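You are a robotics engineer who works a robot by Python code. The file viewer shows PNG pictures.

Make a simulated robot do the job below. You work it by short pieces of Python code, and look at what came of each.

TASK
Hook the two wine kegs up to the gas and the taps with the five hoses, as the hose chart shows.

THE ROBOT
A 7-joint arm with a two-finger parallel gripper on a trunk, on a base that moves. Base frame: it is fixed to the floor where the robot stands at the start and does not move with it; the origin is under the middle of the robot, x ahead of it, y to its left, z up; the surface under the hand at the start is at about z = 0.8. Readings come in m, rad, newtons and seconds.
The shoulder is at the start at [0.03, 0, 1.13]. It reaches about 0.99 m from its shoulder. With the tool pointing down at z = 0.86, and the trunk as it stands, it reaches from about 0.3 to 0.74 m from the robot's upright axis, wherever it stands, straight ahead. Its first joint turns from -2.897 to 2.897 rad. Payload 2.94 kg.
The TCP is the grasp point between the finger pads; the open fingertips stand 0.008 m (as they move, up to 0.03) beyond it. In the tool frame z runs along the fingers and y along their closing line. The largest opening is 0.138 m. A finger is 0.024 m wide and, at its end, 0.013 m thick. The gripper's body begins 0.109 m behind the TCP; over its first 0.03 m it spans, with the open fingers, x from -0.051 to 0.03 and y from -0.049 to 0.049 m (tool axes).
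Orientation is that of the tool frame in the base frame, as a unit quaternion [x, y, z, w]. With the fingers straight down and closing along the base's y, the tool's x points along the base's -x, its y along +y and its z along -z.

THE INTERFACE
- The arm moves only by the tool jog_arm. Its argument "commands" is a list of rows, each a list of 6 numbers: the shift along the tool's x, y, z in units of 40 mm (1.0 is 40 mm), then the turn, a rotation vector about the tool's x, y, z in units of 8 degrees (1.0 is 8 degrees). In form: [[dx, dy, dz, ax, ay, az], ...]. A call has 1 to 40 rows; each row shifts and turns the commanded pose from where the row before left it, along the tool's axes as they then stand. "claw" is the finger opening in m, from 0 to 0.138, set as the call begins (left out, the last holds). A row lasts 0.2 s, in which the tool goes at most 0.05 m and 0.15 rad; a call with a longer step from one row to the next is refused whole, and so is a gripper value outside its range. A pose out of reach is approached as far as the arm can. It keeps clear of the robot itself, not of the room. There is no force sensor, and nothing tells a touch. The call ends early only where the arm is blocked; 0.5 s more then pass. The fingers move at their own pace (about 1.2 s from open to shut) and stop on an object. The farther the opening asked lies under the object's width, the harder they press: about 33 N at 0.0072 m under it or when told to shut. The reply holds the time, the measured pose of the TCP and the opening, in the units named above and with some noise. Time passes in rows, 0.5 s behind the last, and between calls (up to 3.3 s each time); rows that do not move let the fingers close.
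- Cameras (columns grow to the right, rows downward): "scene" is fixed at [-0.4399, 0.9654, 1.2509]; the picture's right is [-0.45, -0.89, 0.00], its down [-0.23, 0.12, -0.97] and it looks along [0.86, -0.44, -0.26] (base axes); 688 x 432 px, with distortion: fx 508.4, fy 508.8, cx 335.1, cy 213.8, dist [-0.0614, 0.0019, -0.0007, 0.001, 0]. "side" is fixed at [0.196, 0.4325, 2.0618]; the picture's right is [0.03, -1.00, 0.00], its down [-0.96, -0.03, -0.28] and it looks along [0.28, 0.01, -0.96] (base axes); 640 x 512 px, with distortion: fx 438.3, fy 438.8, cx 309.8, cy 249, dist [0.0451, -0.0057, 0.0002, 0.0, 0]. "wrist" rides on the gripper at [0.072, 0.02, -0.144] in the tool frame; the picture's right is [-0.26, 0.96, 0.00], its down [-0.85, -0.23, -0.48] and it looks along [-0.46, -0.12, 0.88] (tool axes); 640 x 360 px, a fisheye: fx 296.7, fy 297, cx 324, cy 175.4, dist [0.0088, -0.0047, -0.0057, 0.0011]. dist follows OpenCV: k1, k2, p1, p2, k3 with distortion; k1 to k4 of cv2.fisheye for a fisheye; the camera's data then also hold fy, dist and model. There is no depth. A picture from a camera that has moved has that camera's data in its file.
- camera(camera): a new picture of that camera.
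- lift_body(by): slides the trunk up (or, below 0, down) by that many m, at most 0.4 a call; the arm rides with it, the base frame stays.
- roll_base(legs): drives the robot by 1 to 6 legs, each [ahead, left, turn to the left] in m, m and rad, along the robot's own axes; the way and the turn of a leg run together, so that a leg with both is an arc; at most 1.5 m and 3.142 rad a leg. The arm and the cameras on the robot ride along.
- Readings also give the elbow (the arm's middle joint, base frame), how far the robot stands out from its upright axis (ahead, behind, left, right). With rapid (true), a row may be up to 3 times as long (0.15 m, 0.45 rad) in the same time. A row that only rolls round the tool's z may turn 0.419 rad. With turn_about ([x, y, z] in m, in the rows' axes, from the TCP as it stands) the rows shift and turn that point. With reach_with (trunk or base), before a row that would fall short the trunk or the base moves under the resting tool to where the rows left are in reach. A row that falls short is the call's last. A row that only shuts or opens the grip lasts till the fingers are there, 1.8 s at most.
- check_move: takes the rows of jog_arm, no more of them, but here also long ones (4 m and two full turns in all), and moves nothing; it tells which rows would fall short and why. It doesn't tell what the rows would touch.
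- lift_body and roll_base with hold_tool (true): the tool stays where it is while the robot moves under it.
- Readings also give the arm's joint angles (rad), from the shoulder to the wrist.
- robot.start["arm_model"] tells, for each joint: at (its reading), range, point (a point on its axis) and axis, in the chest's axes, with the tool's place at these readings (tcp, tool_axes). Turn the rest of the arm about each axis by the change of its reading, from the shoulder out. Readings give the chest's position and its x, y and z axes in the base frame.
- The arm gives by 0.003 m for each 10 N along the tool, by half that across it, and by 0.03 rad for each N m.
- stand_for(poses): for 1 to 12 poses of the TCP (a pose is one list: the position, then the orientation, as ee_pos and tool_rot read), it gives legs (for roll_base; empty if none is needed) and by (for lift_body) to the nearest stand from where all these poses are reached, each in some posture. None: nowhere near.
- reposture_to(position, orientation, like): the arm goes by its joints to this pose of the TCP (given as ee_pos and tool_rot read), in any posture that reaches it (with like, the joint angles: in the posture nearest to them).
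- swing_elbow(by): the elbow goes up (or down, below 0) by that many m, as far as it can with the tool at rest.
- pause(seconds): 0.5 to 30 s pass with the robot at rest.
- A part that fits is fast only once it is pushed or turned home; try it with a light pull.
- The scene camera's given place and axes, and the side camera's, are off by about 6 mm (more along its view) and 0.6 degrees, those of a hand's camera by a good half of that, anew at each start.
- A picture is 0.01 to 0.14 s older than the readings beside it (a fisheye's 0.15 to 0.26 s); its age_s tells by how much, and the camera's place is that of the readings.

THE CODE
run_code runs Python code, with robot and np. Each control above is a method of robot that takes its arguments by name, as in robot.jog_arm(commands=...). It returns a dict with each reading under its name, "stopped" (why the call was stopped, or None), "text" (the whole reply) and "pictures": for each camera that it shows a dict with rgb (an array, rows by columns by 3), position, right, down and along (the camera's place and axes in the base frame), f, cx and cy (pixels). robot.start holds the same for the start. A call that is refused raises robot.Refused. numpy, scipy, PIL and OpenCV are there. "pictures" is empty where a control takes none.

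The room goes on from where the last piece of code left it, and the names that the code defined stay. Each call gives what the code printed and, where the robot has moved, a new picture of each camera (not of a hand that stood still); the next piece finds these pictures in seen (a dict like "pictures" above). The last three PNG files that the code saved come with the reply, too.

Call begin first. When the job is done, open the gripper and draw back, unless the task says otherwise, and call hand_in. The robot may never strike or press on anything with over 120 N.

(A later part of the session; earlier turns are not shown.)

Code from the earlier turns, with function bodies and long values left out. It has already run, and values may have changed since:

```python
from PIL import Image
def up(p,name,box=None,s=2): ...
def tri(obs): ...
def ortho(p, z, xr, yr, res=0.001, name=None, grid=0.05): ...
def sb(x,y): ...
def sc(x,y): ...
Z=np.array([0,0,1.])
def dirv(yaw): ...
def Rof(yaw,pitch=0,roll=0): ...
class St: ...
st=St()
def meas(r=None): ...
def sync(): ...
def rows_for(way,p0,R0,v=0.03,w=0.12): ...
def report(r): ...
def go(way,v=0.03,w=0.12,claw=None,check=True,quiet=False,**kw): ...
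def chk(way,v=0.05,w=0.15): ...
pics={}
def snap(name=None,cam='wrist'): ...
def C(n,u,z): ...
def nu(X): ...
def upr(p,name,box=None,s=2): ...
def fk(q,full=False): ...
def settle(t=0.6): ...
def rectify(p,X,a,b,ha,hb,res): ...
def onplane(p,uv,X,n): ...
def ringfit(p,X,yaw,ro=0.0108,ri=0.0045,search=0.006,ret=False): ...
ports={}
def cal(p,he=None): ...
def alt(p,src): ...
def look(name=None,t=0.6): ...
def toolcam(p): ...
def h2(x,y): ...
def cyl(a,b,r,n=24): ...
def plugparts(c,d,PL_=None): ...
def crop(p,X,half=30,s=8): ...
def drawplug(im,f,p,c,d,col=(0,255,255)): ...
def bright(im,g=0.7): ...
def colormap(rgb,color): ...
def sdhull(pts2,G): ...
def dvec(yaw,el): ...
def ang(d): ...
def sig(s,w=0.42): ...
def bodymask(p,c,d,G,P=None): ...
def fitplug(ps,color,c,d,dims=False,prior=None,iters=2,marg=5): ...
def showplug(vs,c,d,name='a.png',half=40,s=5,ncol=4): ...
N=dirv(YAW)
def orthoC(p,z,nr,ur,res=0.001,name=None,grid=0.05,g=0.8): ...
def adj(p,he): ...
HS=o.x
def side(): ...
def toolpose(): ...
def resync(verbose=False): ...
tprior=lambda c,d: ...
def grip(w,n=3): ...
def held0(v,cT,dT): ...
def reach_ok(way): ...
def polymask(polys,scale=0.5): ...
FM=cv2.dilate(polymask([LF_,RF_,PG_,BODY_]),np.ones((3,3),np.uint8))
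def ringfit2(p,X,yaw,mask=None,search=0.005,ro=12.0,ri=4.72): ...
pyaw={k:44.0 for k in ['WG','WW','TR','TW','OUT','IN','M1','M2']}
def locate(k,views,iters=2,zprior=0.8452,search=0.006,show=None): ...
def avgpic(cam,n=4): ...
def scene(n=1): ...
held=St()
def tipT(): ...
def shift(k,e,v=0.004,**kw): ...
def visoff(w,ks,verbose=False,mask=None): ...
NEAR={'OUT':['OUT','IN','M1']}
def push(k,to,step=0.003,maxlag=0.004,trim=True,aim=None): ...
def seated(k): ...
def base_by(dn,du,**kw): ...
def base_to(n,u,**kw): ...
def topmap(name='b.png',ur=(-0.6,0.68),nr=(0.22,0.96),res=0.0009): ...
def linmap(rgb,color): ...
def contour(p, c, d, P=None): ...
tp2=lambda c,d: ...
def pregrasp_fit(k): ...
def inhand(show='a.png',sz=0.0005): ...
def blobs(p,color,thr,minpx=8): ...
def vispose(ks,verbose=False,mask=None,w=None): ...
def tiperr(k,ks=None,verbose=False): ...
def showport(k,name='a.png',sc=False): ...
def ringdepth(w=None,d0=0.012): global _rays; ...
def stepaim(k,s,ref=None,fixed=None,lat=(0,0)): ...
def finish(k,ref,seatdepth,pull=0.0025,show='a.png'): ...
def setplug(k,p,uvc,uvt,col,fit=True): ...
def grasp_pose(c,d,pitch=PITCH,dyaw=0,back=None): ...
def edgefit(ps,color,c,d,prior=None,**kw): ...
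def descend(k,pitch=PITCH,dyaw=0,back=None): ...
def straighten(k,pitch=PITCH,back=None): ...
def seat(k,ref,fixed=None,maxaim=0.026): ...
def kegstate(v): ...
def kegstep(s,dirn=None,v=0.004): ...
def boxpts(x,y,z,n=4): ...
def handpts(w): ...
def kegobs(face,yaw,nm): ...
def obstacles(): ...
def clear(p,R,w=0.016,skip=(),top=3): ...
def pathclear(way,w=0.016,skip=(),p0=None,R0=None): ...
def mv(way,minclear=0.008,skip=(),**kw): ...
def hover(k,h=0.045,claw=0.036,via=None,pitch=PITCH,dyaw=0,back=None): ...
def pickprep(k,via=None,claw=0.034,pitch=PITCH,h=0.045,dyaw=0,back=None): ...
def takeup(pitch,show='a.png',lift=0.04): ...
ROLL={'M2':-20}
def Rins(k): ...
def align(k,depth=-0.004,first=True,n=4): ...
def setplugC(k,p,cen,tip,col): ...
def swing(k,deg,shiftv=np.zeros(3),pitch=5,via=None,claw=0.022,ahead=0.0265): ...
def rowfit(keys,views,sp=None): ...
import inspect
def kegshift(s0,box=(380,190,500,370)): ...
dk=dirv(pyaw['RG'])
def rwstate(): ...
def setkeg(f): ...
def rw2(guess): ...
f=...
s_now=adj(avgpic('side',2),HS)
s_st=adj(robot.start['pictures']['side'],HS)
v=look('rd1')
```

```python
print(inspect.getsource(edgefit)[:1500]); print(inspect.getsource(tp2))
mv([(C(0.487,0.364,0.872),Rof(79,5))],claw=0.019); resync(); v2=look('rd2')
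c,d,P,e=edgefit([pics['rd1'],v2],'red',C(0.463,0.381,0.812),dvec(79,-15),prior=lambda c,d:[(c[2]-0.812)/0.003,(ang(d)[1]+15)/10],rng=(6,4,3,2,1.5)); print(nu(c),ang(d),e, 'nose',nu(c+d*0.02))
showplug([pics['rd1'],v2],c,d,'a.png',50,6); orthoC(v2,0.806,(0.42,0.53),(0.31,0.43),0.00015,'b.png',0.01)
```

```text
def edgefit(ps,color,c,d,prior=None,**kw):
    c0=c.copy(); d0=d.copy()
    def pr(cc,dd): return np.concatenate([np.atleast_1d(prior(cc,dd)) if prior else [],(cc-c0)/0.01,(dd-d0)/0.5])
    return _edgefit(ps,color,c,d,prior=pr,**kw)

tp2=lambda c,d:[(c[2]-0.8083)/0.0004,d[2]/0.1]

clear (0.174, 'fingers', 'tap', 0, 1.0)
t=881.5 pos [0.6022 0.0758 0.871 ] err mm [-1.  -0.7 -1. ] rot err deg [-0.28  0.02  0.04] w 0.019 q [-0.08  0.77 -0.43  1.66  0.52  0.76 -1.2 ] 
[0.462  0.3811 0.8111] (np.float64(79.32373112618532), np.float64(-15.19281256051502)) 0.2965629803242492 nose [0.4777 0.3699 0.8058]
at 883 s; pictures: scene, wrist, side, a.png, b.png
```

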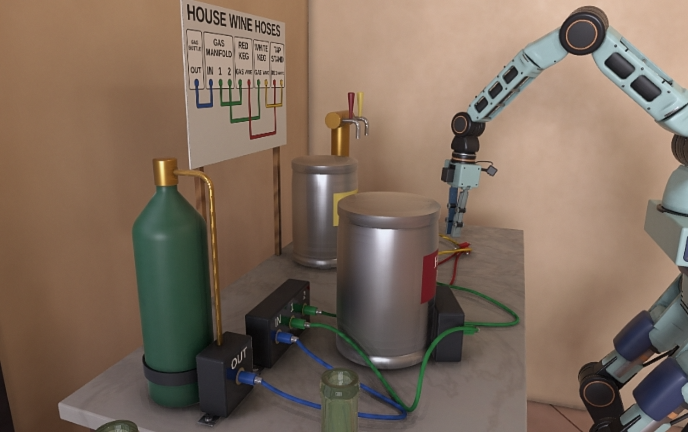

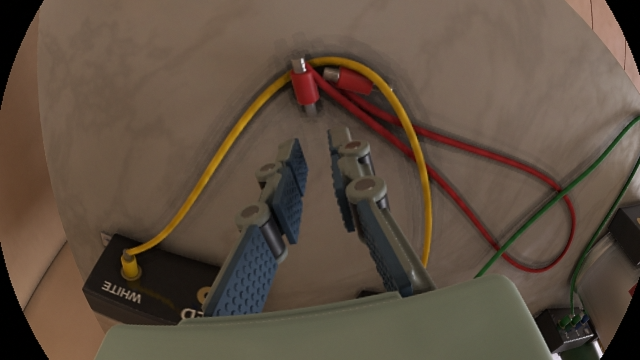

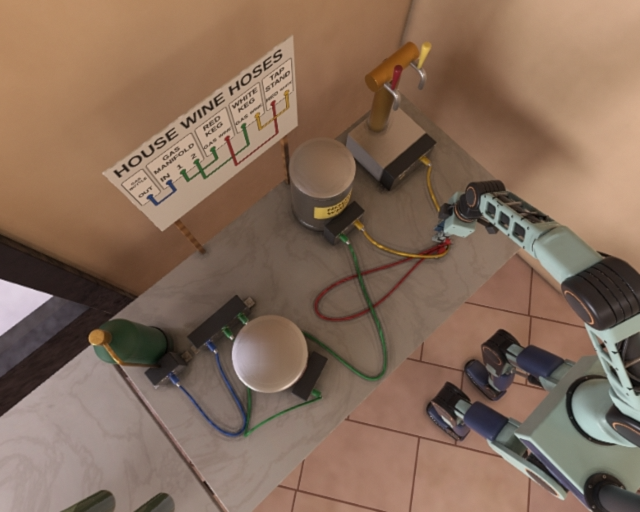

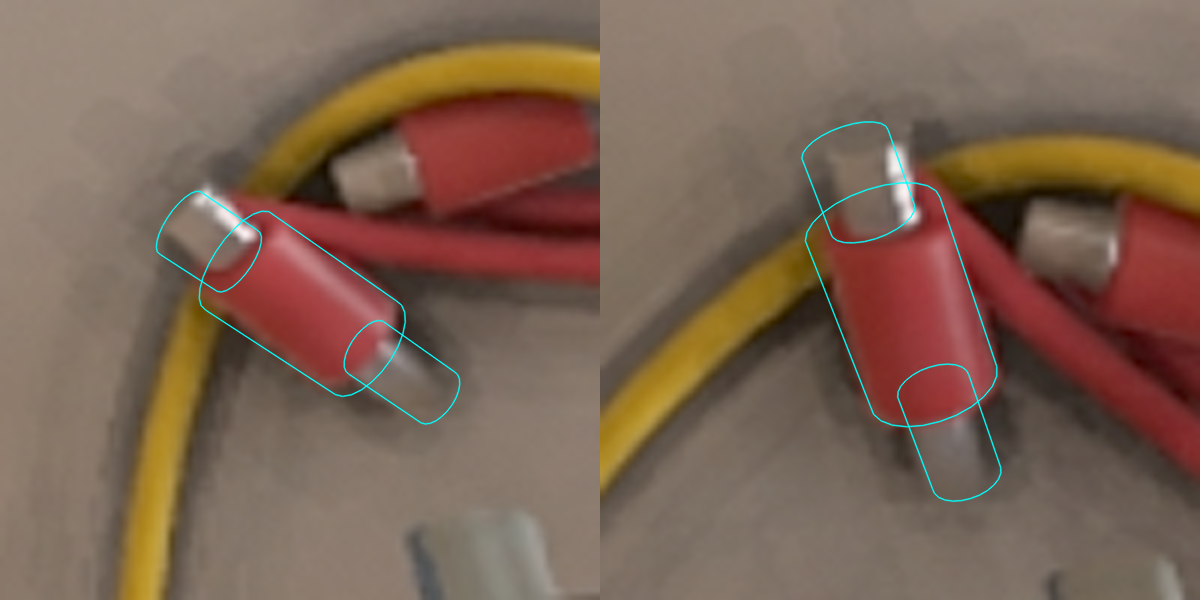

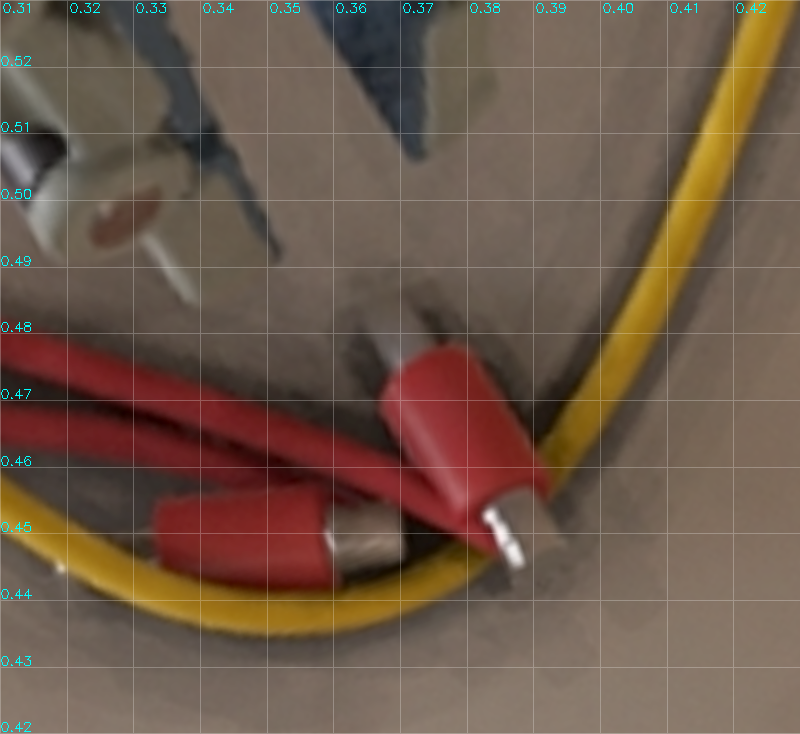

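```python
nose=C(0.478,0.370,0.8083); p,R=grasp_pose(nose,dirv(77),5,0,-0.0095)
mv([(p+Z*0.015,R),(p,R)],v=0.007); print(nu(meas()[0]),nu(p))
if meas()[0][2]-p[2]<0.0035:
    grip(0.0); look('rd3')
    if st.last['gripper_width']>0.005:
        p2,R2=grasp_pose(C(0.568,0.378,0.8083),dirv(15),5,0,-0.0095)
        mv([(p+Z*0.008,R),(p+Z*0.008+N*0.03,Rof(62,5)),(p2+Z*0.008,R2),(p2+Z*0.001,R2)],v=0.008,w=0.1); grip(0.026)
        go((st.p+Z*0.05,None),v=0.012,quiet=True); v=look('rd4'); orthoC(v,0.8083,(0.42,0.62),(0.24,0.48),0.00025,'a.png',0.02)
```

```text
clear (0.174, 'body', 'tap', 1, 1.0)
t=884.3 pos [0.601  0.0716 0.8329] err mm [-1.6 -1.6  2.4] rot err deg [0.06 0.07 0.16] w 0.019 q [-0.05  0.84 -0.38  1.68  0.56  0.68 -1.22] 
[0.4821 0.366  0.8329] [0.4843 0.3659 0.8305]
width 0.008 None
clear (0.095, 'body', 'tap', 3, 1.0)
t=890.0 pos [0.6751 0.1249 0.8306] err mm [-3.3  0.3 -0.9] rot err deg [ 0.29 -0.28  0.31] w 0.008 q [-0.2   1.1  -0.67  1.29  0.73  0.9  -0.09] 
width 0.0255 None
at 893 s; pictures: scene, wrist, side, a.png
```

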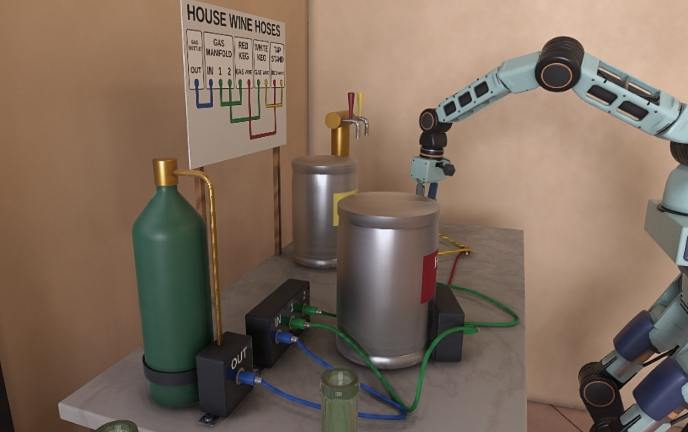

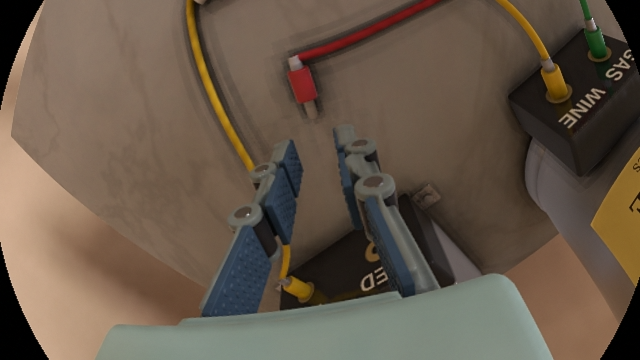

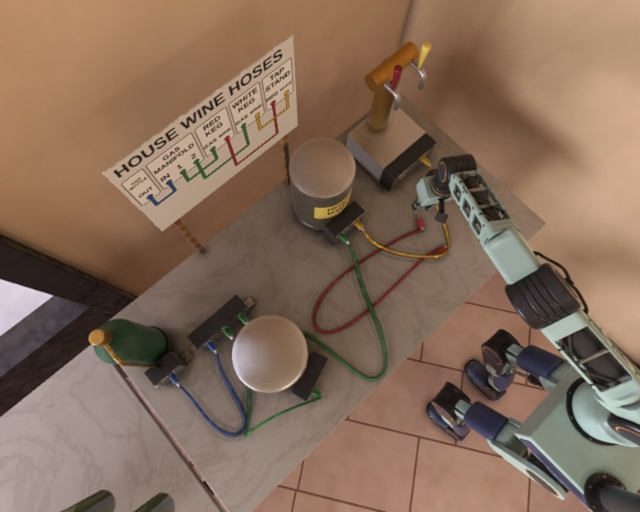

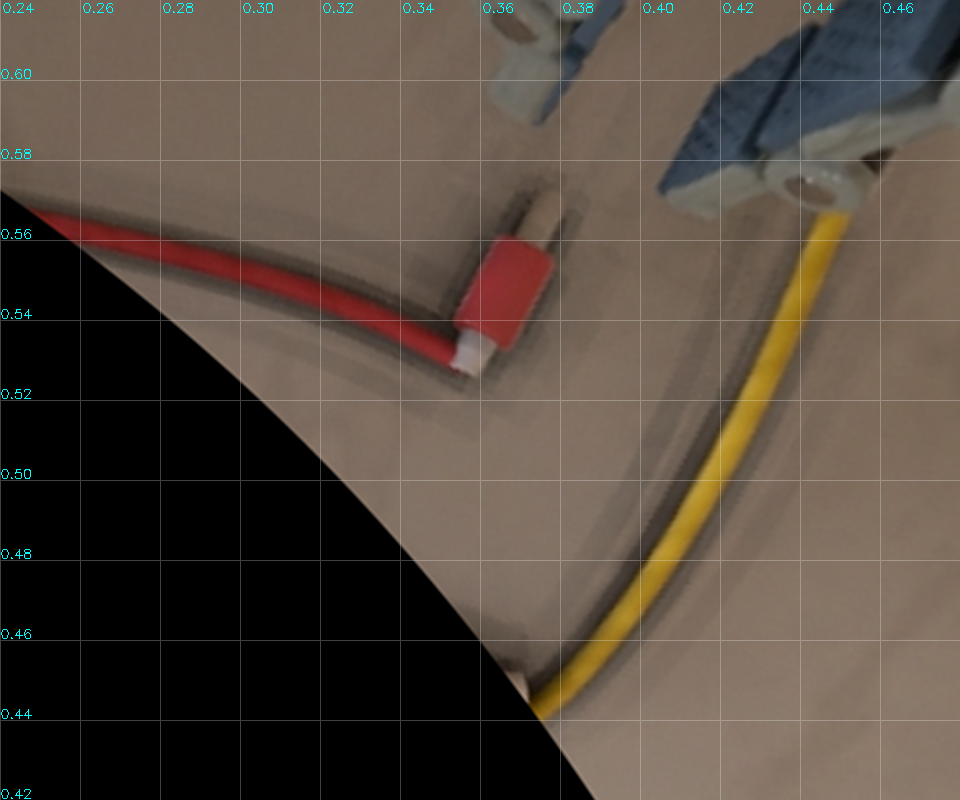

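```python
base_to(-0.02,0.25,hold_tool=True); print(nu(np.array(st.last['elbow'])))
setplugC('RA',pics['rd4'],(0.547,0.366),(0.571,0.3785),'red')
pickprep('RA',claw=0.036,pitch=13,dyaw=-20,back=0.005); print(nu(np.array(st.last['elbow'])))
```

```text
heading 44.9 chest [-0.0202  0.2504  1.1301] tool [0.5725 0.3806 0.8799]
[0.3063 0.1979 1.3329]
RA [0.5462 0.3654 0.8081] [15.8 -2.7] 0.24
clear (0.096, 'fingers', 'tap', 0, 0.2)
t=897.9 pos [0.6365 0.1158 0.8771] err mm [ 0.2 -1.5  0.5] rot err deg [-0.01 -0.21  0.15] w 0.0356 q [-0.47  0.85 -0.83  1.81  0.78  0.64  0.12] 
RA moved [-1.3  1.3 -0. ] [15.6 -2.1] was [15.8 -2.7] 0.247
clear [(0.119, 'fingers', 'tap'), (0.132, 'body', 'tap'), (0.133, 'fingers', 'white keg block')]
t=900.9 pos [0.6372 0.1157 0.8319] err mm [0.9 0.2 0.3] rot err deg [-0.07 -0.21 -0.07] w 0.0356 q [-0.41  0.92 -0.74  1.8   0.84  0.56  0.09] 
pre-grasp in tool [-0.0054 -0.0002  0.0255] [-0.9072  0.3504  0.233 ] pitch 14.4 rms 0.22
[0.2955 0.1458 1.3289]
at 901 s; pictures: scene, wrist, side, a.png
```

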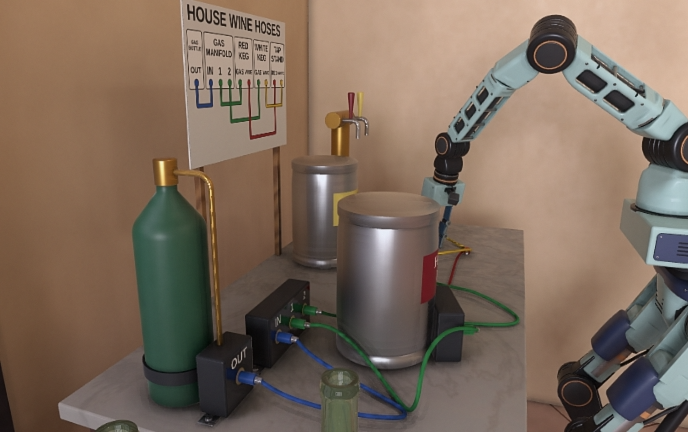

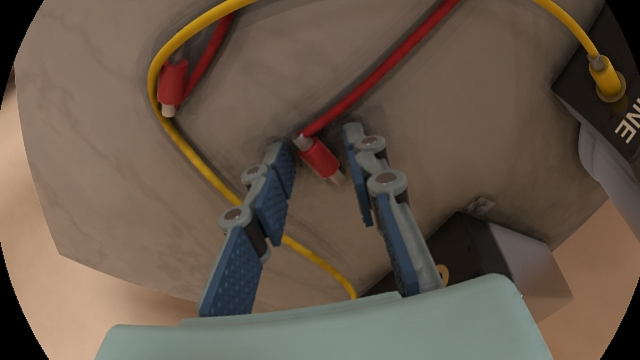

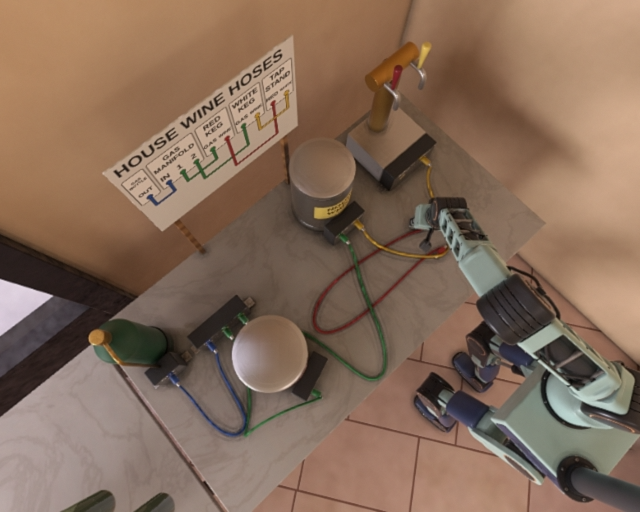

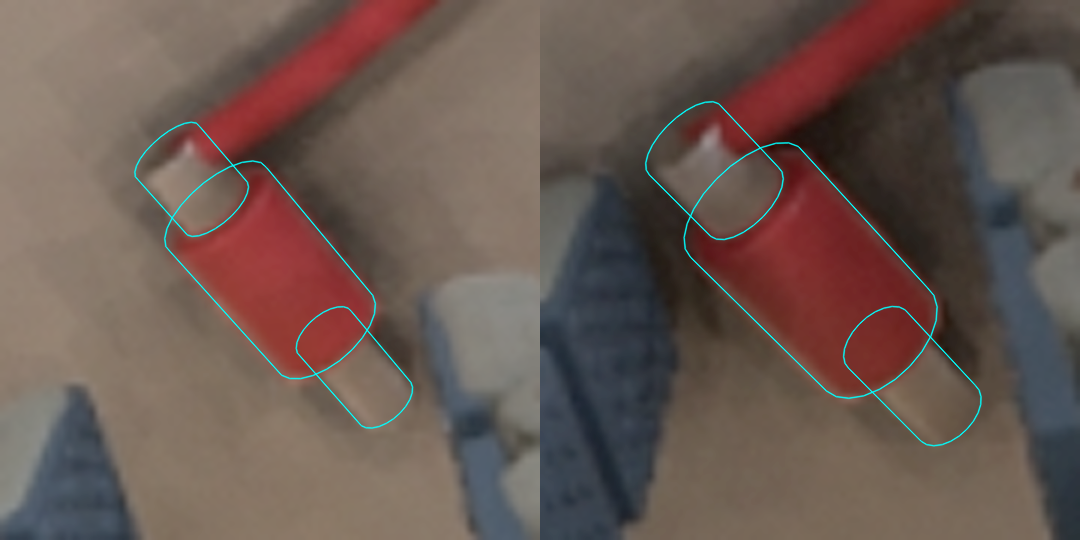

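```python
vv,c2,d2=straighten('RA'); showplug([vv],c2,d2,'b.png',45,7)
dx=held.c[0]+0.0052
if abs(dx)>0.0012:
    go((st.p+dirv(ang(d2)[0])*(-dx),None),v=0.004,quiet=True); look('d_RA'); vv,c2,d2=pregrasp_fit('RA'); showplug([vv],c2,d2,'b.png',45,7)
print(held.c)
```

```text
width 0.0248 None
width 0.0164 None
width 0.03 None
pre-grasp in tool [-0.008   0.0002  0.0265] [-0.9739  0.0299  0.225 ] pitch 13.0 rms 0.3
pre-grasp in tool [-0.0057 -0.0005  0.0255] [-0.9739  0.0305  0.225 ] pitch 13.0 rms 0.32
[-0.0057 -0.0005  0.0255]
at 908 s; pictures: scene, wrist, side, b.png
```

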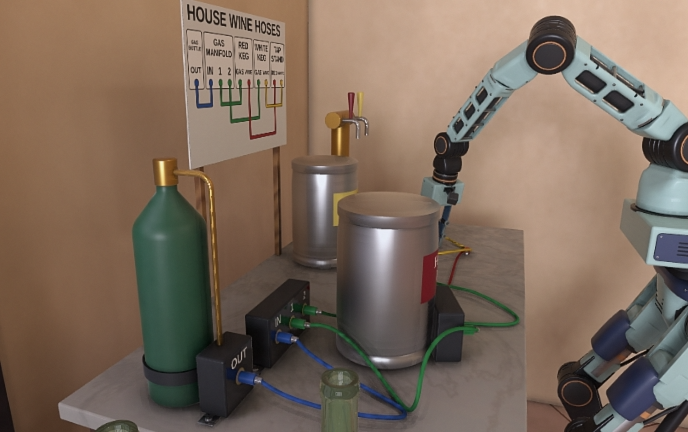

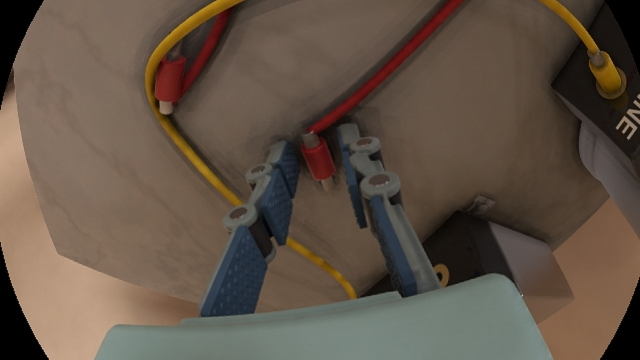

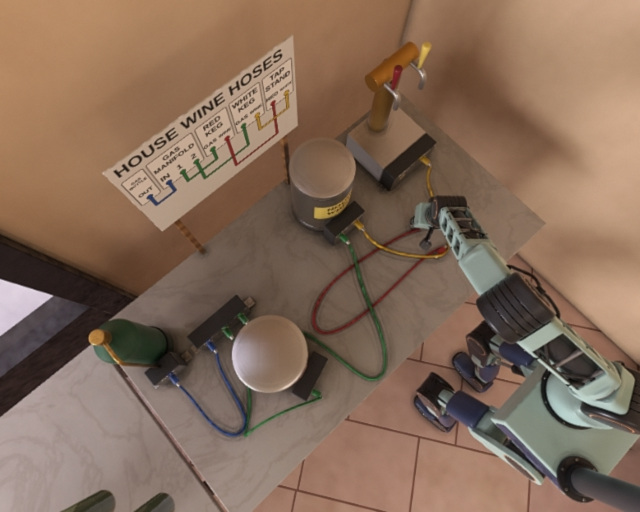

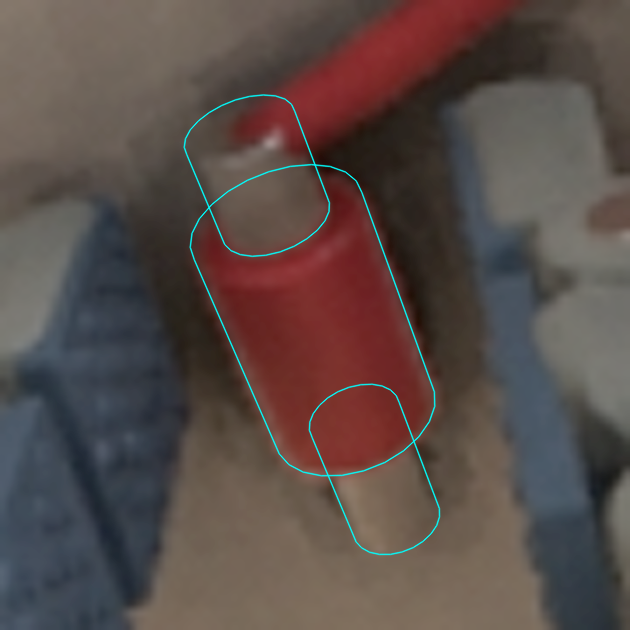

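```python
takeup(13,show='b.png')
ROLL['TR']=0; R=Rins('TR'); dT=dirv(pyaw['TR']); lT=dirv(pyaw['TR']+90); base=ports['TR']-dT*0.016-R@tipT(); print(nu(ports['TR']),nu(ports['TW']),pyaw['TR'])
mv([(C(0.59,0.39,0.875),Rof(25,13)),(base-lT*0.045+Z*0.02-dT*0.01,R)],v=0.015); resync(); look('trv0')
mv([(base+lT*0.07+Z*0.005-dT*0.005,R)],v=0.015,quiet=True); look('trv1')
for i in range(2):
    p=pics['trv%d'%i]; r=ringfit2(p,ports['TR'],pyaw['TR'],FM,0.006); print(i,None if r is None else (np.round(r['off'],1).tolist(),round(float(r['q']),3),round(float(r['vis']),2)))
Image.fromarray(np.hstack([pics['trv0']['rgb'],pics['trv1']['rgb']])).save('a.png')
```

```text
width 0.016 None
{'base': (0.2, 9), 'far': (-0.05, 5), 'rear': (-0.84, 2), 'side': (0.05, 9)}
in hand [-0.0054 -0.      0.0256] [-0.9785 -0.0053  0.2062] pitch 11.9 tip [-0.0313 -0.0002  0.031 ] rms 0.39
use [-0.0051  0.0003  0.0252] 12.724473377534533 tip [-0.0309  0.0003  0.031 ]
[0.6871 0.4174 0.8446] [0.6872 0.5078 0.8442] 44.0
clear (0.053, 'fingers', 'tap', 1, 1.0)
t=914.6 pos [0.7724 0.1023 0.8864] err mm [ 2.1  1.6 -1.6] rot err deg [ 0.09  0.03 -0.41] w 0.016 q [ 0.08  0.93 -0.5   1.35  0.67  0.82 -0.78] 
0 ([-0.4, -0.3], 0.05, 0.84)
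1 ([4.0, 8.6], 0.03, 0.07)
at 918 s; pictures: scene, wrist, side, b.png, a.png
```

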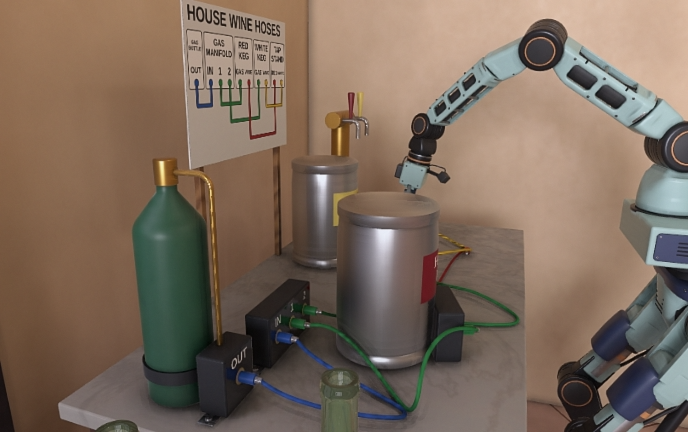

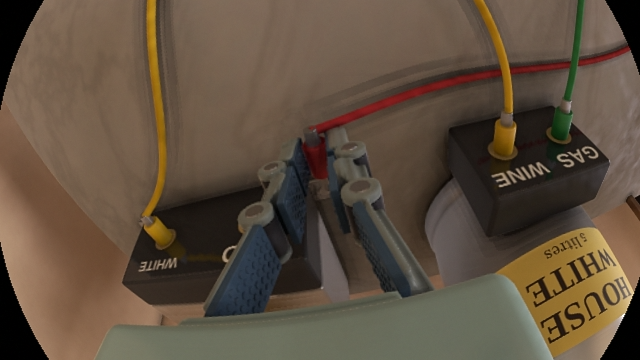

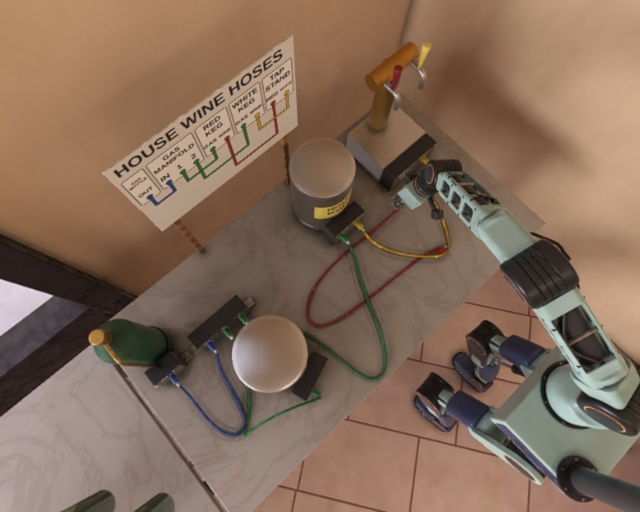

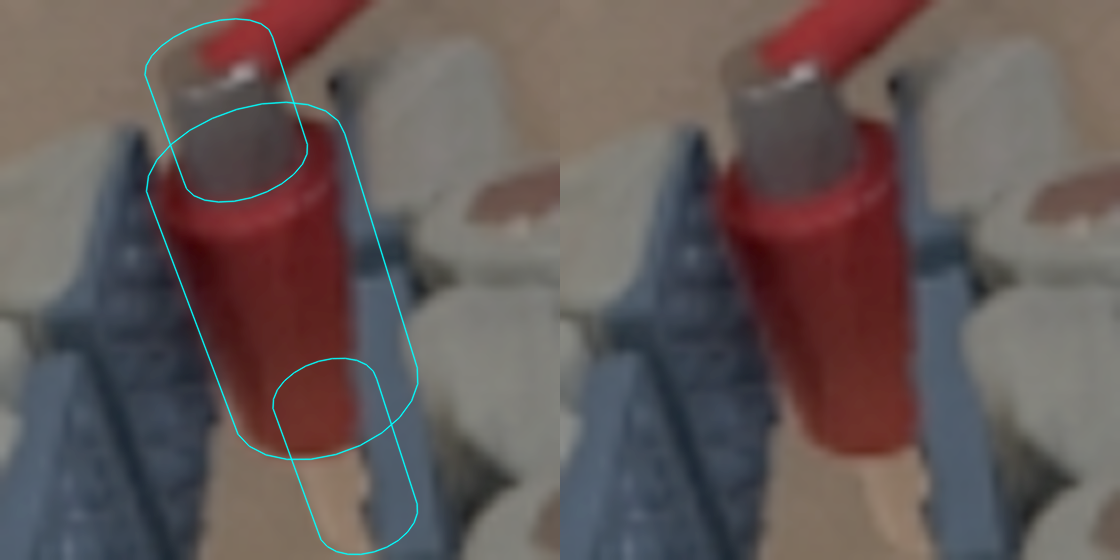

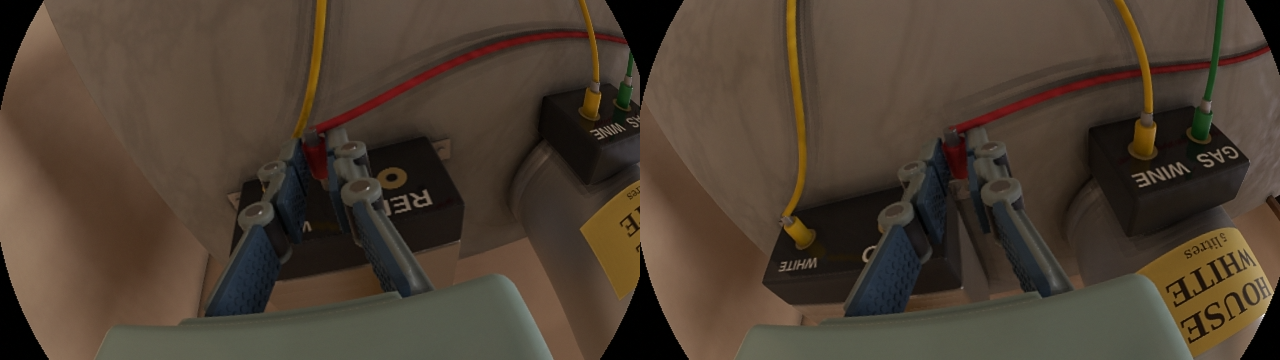

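```python
NEAR['TR']=['TR']; mv([(base-dT*0.005,R)],v=0.015); align('TR'); w=showport('TR')
```

```text
clear (0.048, 'fingers', 'tap', 0, 0.2)
t=919.8 pos [0.7445 0.1359 0.8665] err mm [ 1.8 -0.6 -1.5] rot err deg [-0.15 -0.25  0.58] w 0.016 q [ 0.    0.93 -0.49  1.41  0.68  0.74 -0.74] 
  rings [('TR', 0.38, [0.5, 1.2], [0.1, 0.2])]
 tip [-14.2  -1.5   0.7] est [-14.2  -1.5   0.7] ang [ 0.  -0.1]
 tip [-11.5  -0.4  -0.5] est [-11.5  -0.2  -0.2] ang [-0.  -0.1]
 tip [-10.4   0.9   1.5] est [-9.5  0.3  0.5] ang [-0.  -0.1]
 tip [-6.6 -0.2 -0.1] est [-6.5 -0.  -0. ] ang [ 0.  -0.1]
 tip [-5.4 -0.8  1.5] est [-4.3 -0.2  0.3] ang [-0.  -0.1]
at 927 s; pictures: scene, wrist, side, a.png
```

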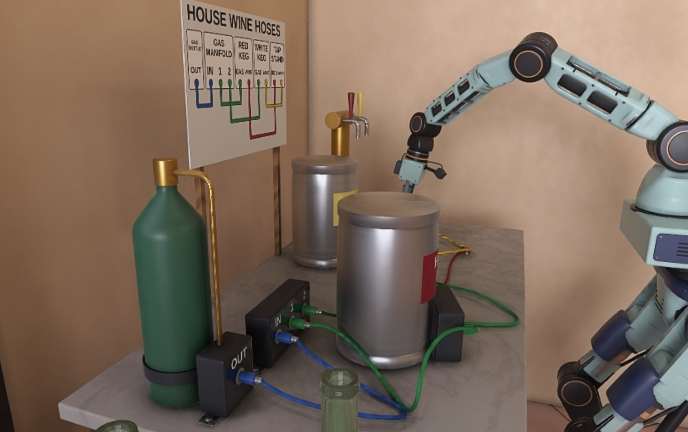

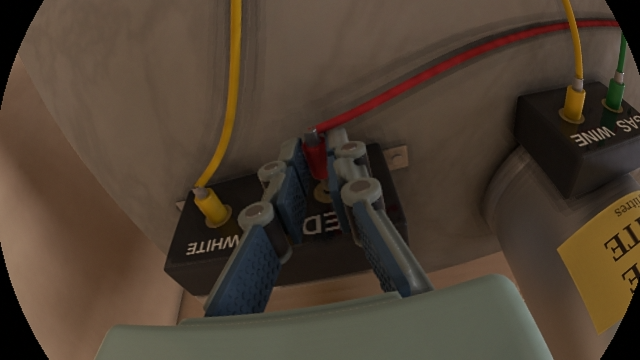

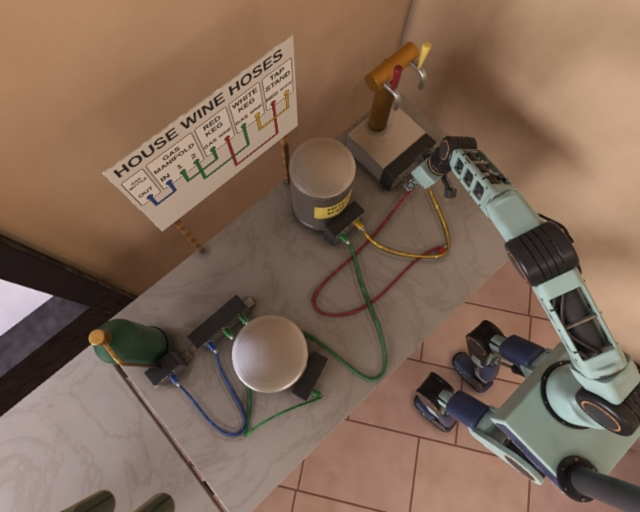

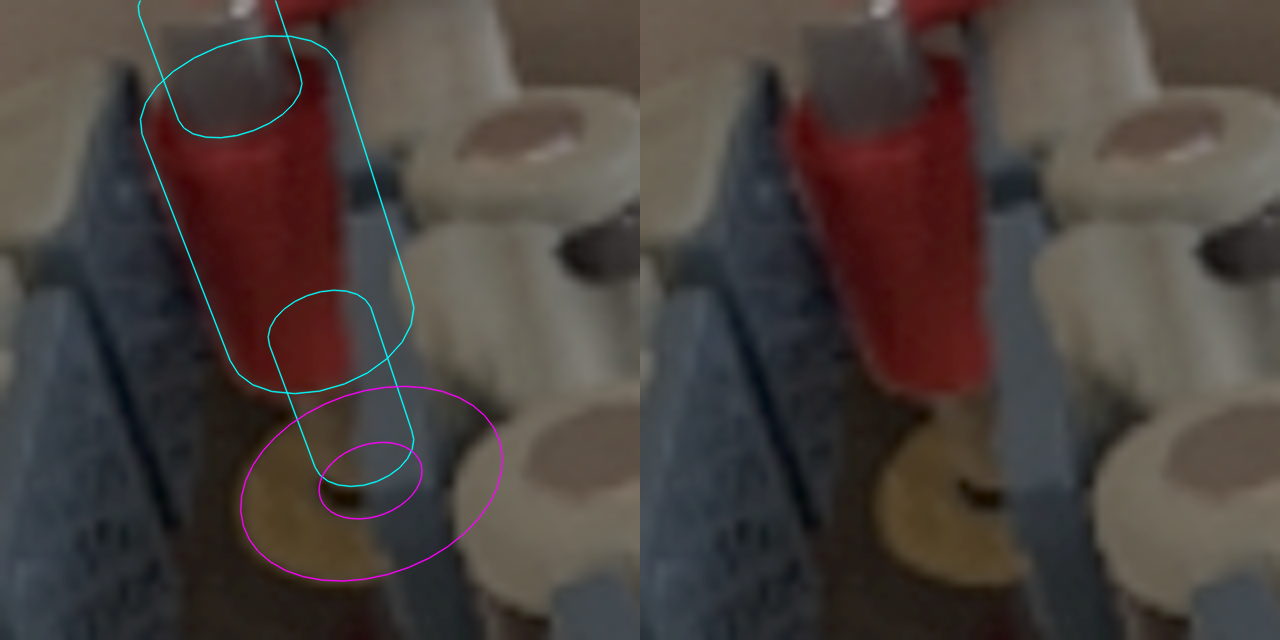

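```python
def seat2(k,ref,maxaim=0.0245):
    hist=[]
    while st.aim<0.005: dep,e=stepaim(k,0.0033,ref)
    if dep<0.0018 and e[0]<0.0022: print('not entering'); return False
    while st.aim<maxaim:
        dep,e=stepaim(k,0.003 if st.aim<0.017 else 0.0016,ref); hist.append(dep)
        if len(hist)>3 and hist[-1]>0.0130 and abs(hist[-1]-hist[-3])<0.0005 and st.aim-dep>0.007: print('at stop'); return True
        if st.aim-dep>0.0102: print('lag limit'); return False
    return False
print(seat2('TR',['TR'])); w=showport('TR')
```

```text
aim -1.0 ring -2.0 (0.99) tip [-1.3  0.6 -0.5] ray -1.8 ang [-0.  -0.1] w 0.016 
 aim 2.3 ring 1.2 (0.96) tip [ 1.6 -0.5 -0.6] ray 1.0 ang [ 0.2 -0.2] w 0.016 
 aim 5.6 ring 3.4 (0.96) tip [ 3.6 -0.5 -0.4] ray 3.1 ang [ 0.2 -0.5] w 0.016 
 aim 8.6 ring 5.9 (0.96) tip [6.7 0.6 0.1] ray 6.8 ang [ 0.1 -0.3] w 0.016 
 aim 11.6 ring 8.0 (0.94) tip [ 7.6 -1.2 -0.9] ray 6.7 ang [ 0.2 -0.6] w 0.016 
 aim 14.6 ring 8.9 (0.93) tip [ 9.6 -0.3 -0.9] ray 8.7 ang [ 0.  -0.9] w 0.016 
 aim 17.6 ring 12.0 (0.90) tip [13.  -0.5  0.4] ray 13.4 ang [ 0.1 -0.7] w 0.016 
 aim 19.2 ring 13.0 (0.91) tip [12.6  0.3 -1. ] ray 11.5 ang [ 0.2 -0.7] w 0.016 
 aim 20.8 ring 13.8 (0.90) tip [13.7  0.5 -0.7] ray 13.0 ang [ 0.2 -0.7] w 0.016 
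 aim 22.4 ring 14.1 (0.91) tip [13.7  0.6 -0.6] ray 13.1 ang [ 0.3 -0.8] w 0.016 
 aim 24.0 ring 14.0 (0.90) tip [13.8 -0.2 -0.2] ray 13.6 ang [ 0.3 -1.1] w 0.016 
at stop
True
at 938 s; pictures: scene, wrist, side, a.png
```

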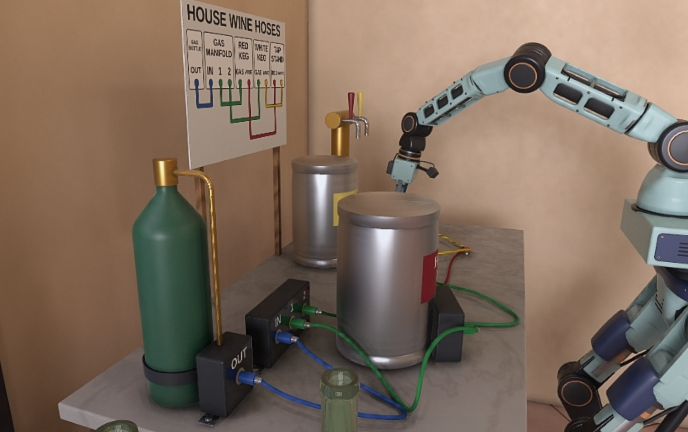

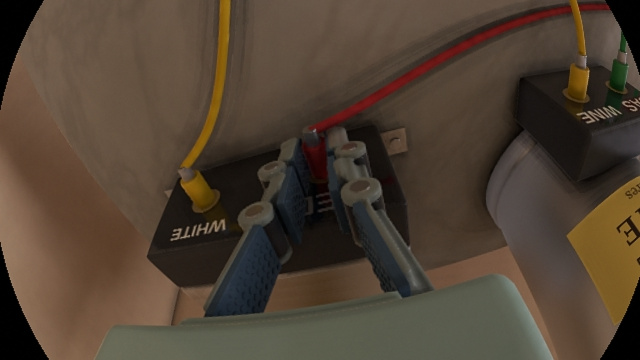

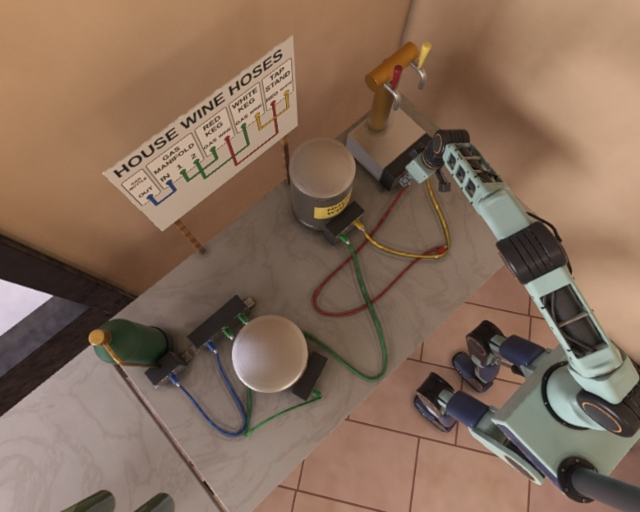

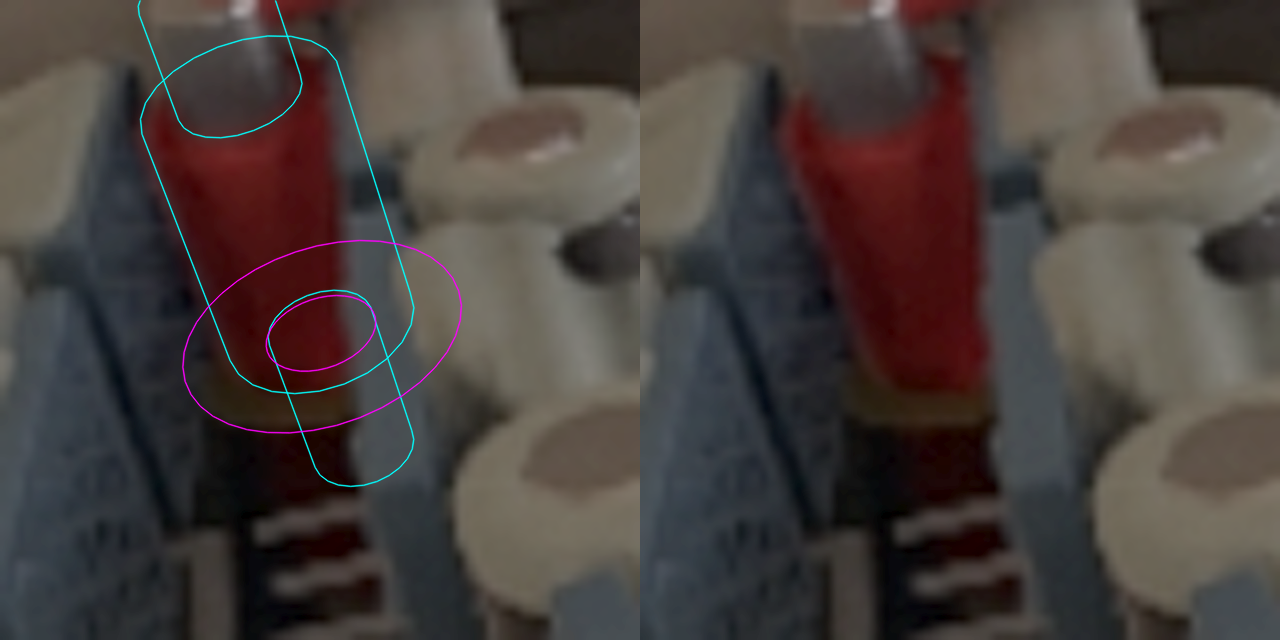

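```python
finish('TR',['TR'],0.0143)
```

```text
aim 11.8 ring 13.5 (0.91) tip [14.5  0.1 -0.6] ray 13.9 ang [0.1 0.1] w 0.016 
 aim 16.3 ring 13.8 (0.90) tip [14.1 -0.  -0.3] ray 13.8 ang [ 0.2 -0.2] w 0.016 
 aim 14.3 ring 13.6 (0.91) tip [14.1  0.1 -0.8] ray 13.4 ang [ 0.1 -0.1] w 0.016 
width 0.0336 None
at 946 s; pictures: scene, wrist, side, a.png
```

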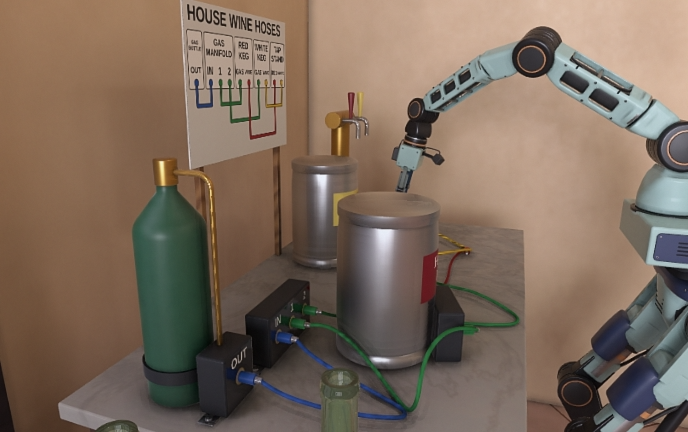

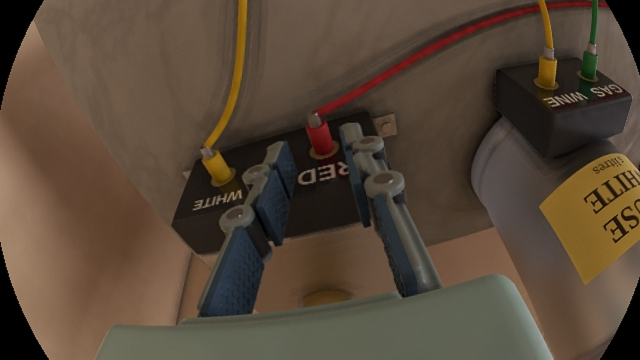

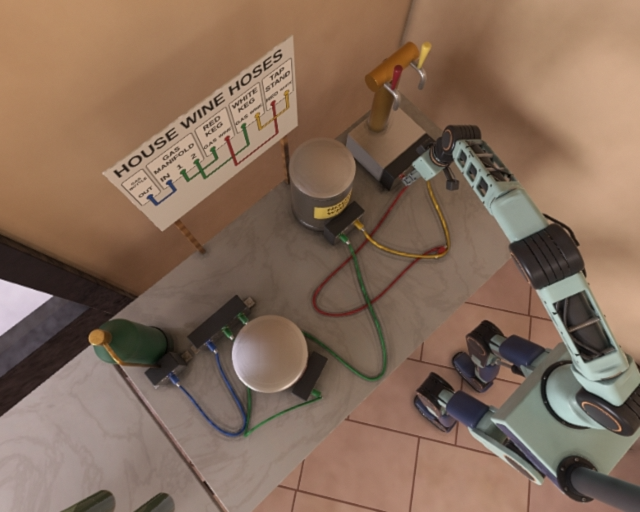

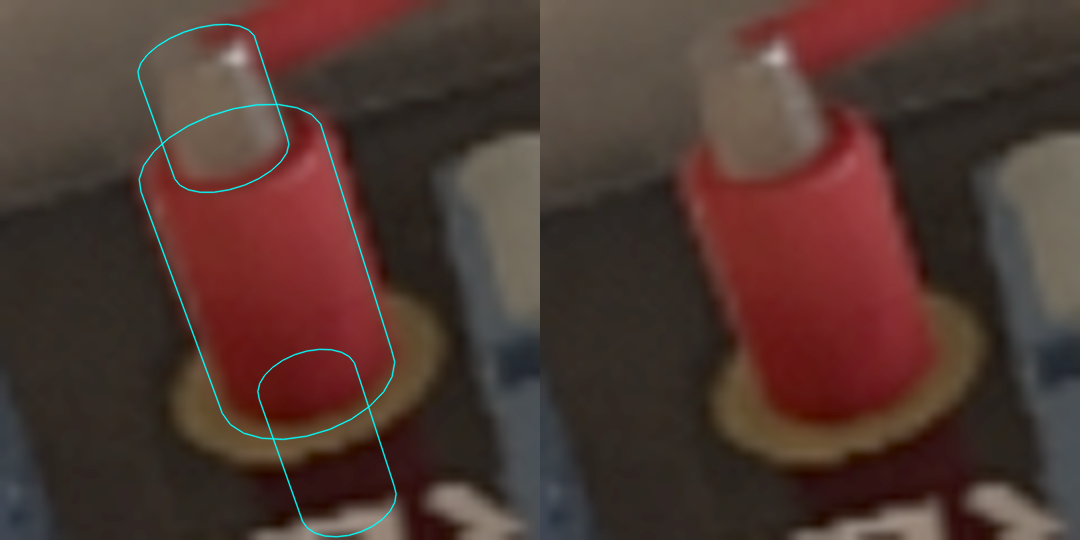

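```python
mv([(C(0.62,0.40,0.92),None),(C(0.49,0.33,0.90),Rof(44,3))]); resync(); v=look('rb1'); orthoC(v,0.806,(0.38,0.56),(0.16,0.44),0.00028,'a.png',0.02)
topmap('b.png',(-0.3,0.66),(0.26,0.8),0.0009)
```

```text
clear (0.035, 'fingers', 'tap', 0, 0.33)
t=948.2 pos [0.5812 0.1025 0.8984] err mm [-0.5 -0.5 -1.6] rot err deg [-0.08 -0.37  0.04] w 0.0336 q [-0.29  0.65 -0.6   1.88  0.55  0.72 -0.61]
at 949 s; pictures: scene, wrist, side, a.png, b.png
```

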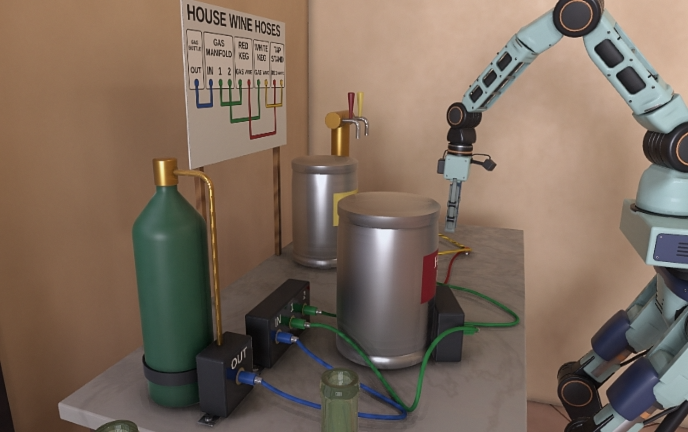

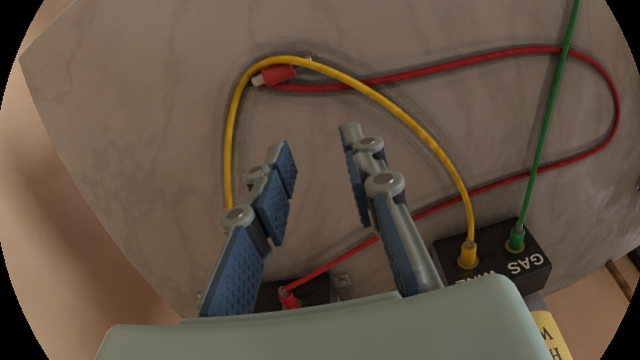

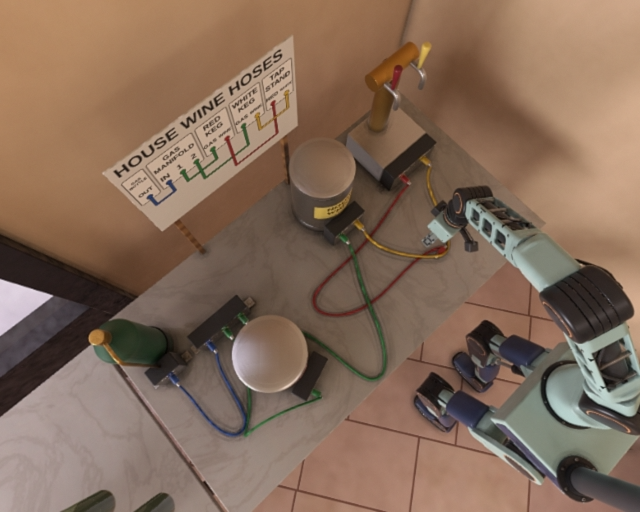

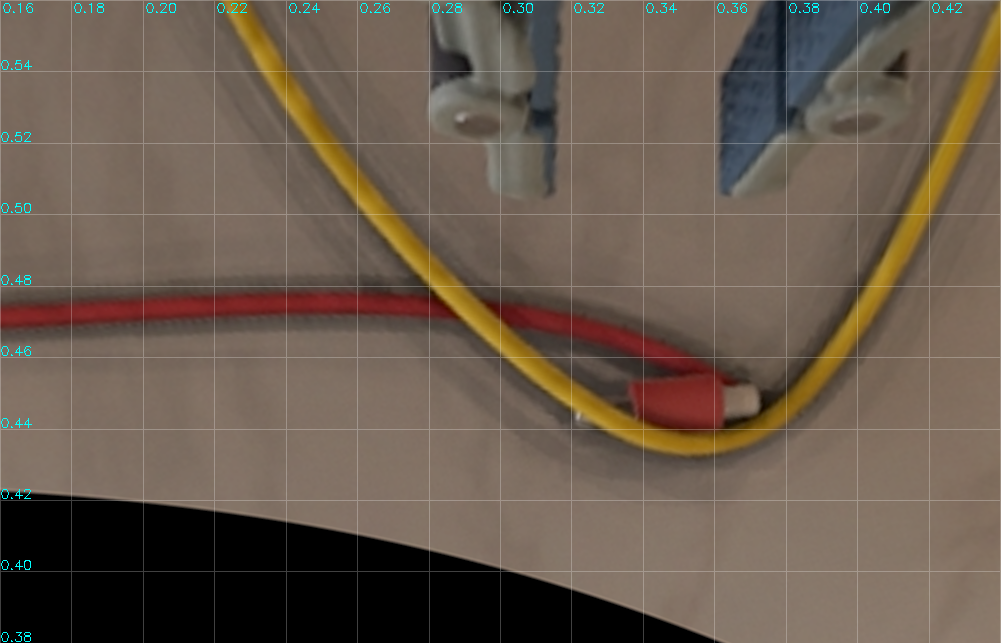

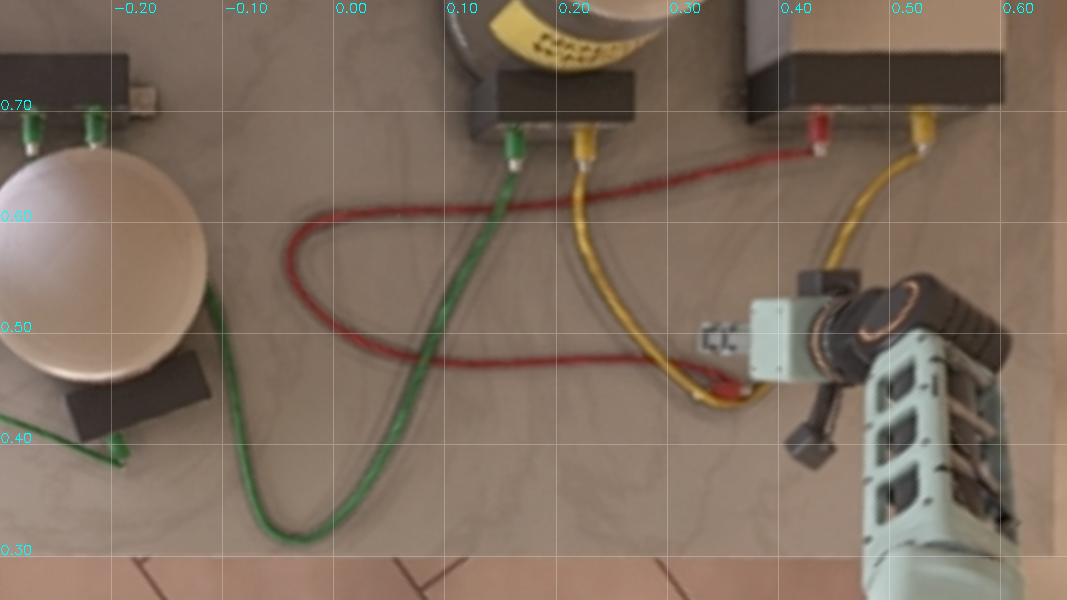

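```python
mv([(C(0.49,0.25,0.93),Rof(70,5))]); base_to(-0.02,0.06)
mv([(C(0.495,0.02,0.885),Rof(112,5))],claw=0.024); resync(); v=look('pn1'); orthoC(v,0.8035,(0.42,0.58),(-0.06,0.14),0.00022,'a.png',0.02); print(st.last['joint angles'])
```

```text
clear (0.159, 'fingers', 'white keg block', 0, 1.0)
t=950.4 pos [0.5266 0.16   0.9317] err mm [ 0.5 -0.5  1.7] rot err deg [ 0.24 -0.15  0.02] w 0.0336 q [-0.38  0.53 -0.52  1.92  0.46  0.72 -0.85] 
heading 44.9 chest [-0.0206  0.0575  1.1305] tool [0.4897 0.056  0.9303]
clear (0.105, 'block', 'red keg', 0, 1.0)
t=955.9 pos [0.3696 0.3275 0.8864] err mm [-0.4 -2.   1.4] rot err deg [-0.33  0.19  0.38] w 0.0238 q [-0.21  0.62 -0.26  1.86  0.37  0.68 -1.46] 
[-0.213, 0.616, -0.26, 1.862, 0.37, 0.682, -1.457]
at 957 s; pictures: scene, wrist, side, a.png
```

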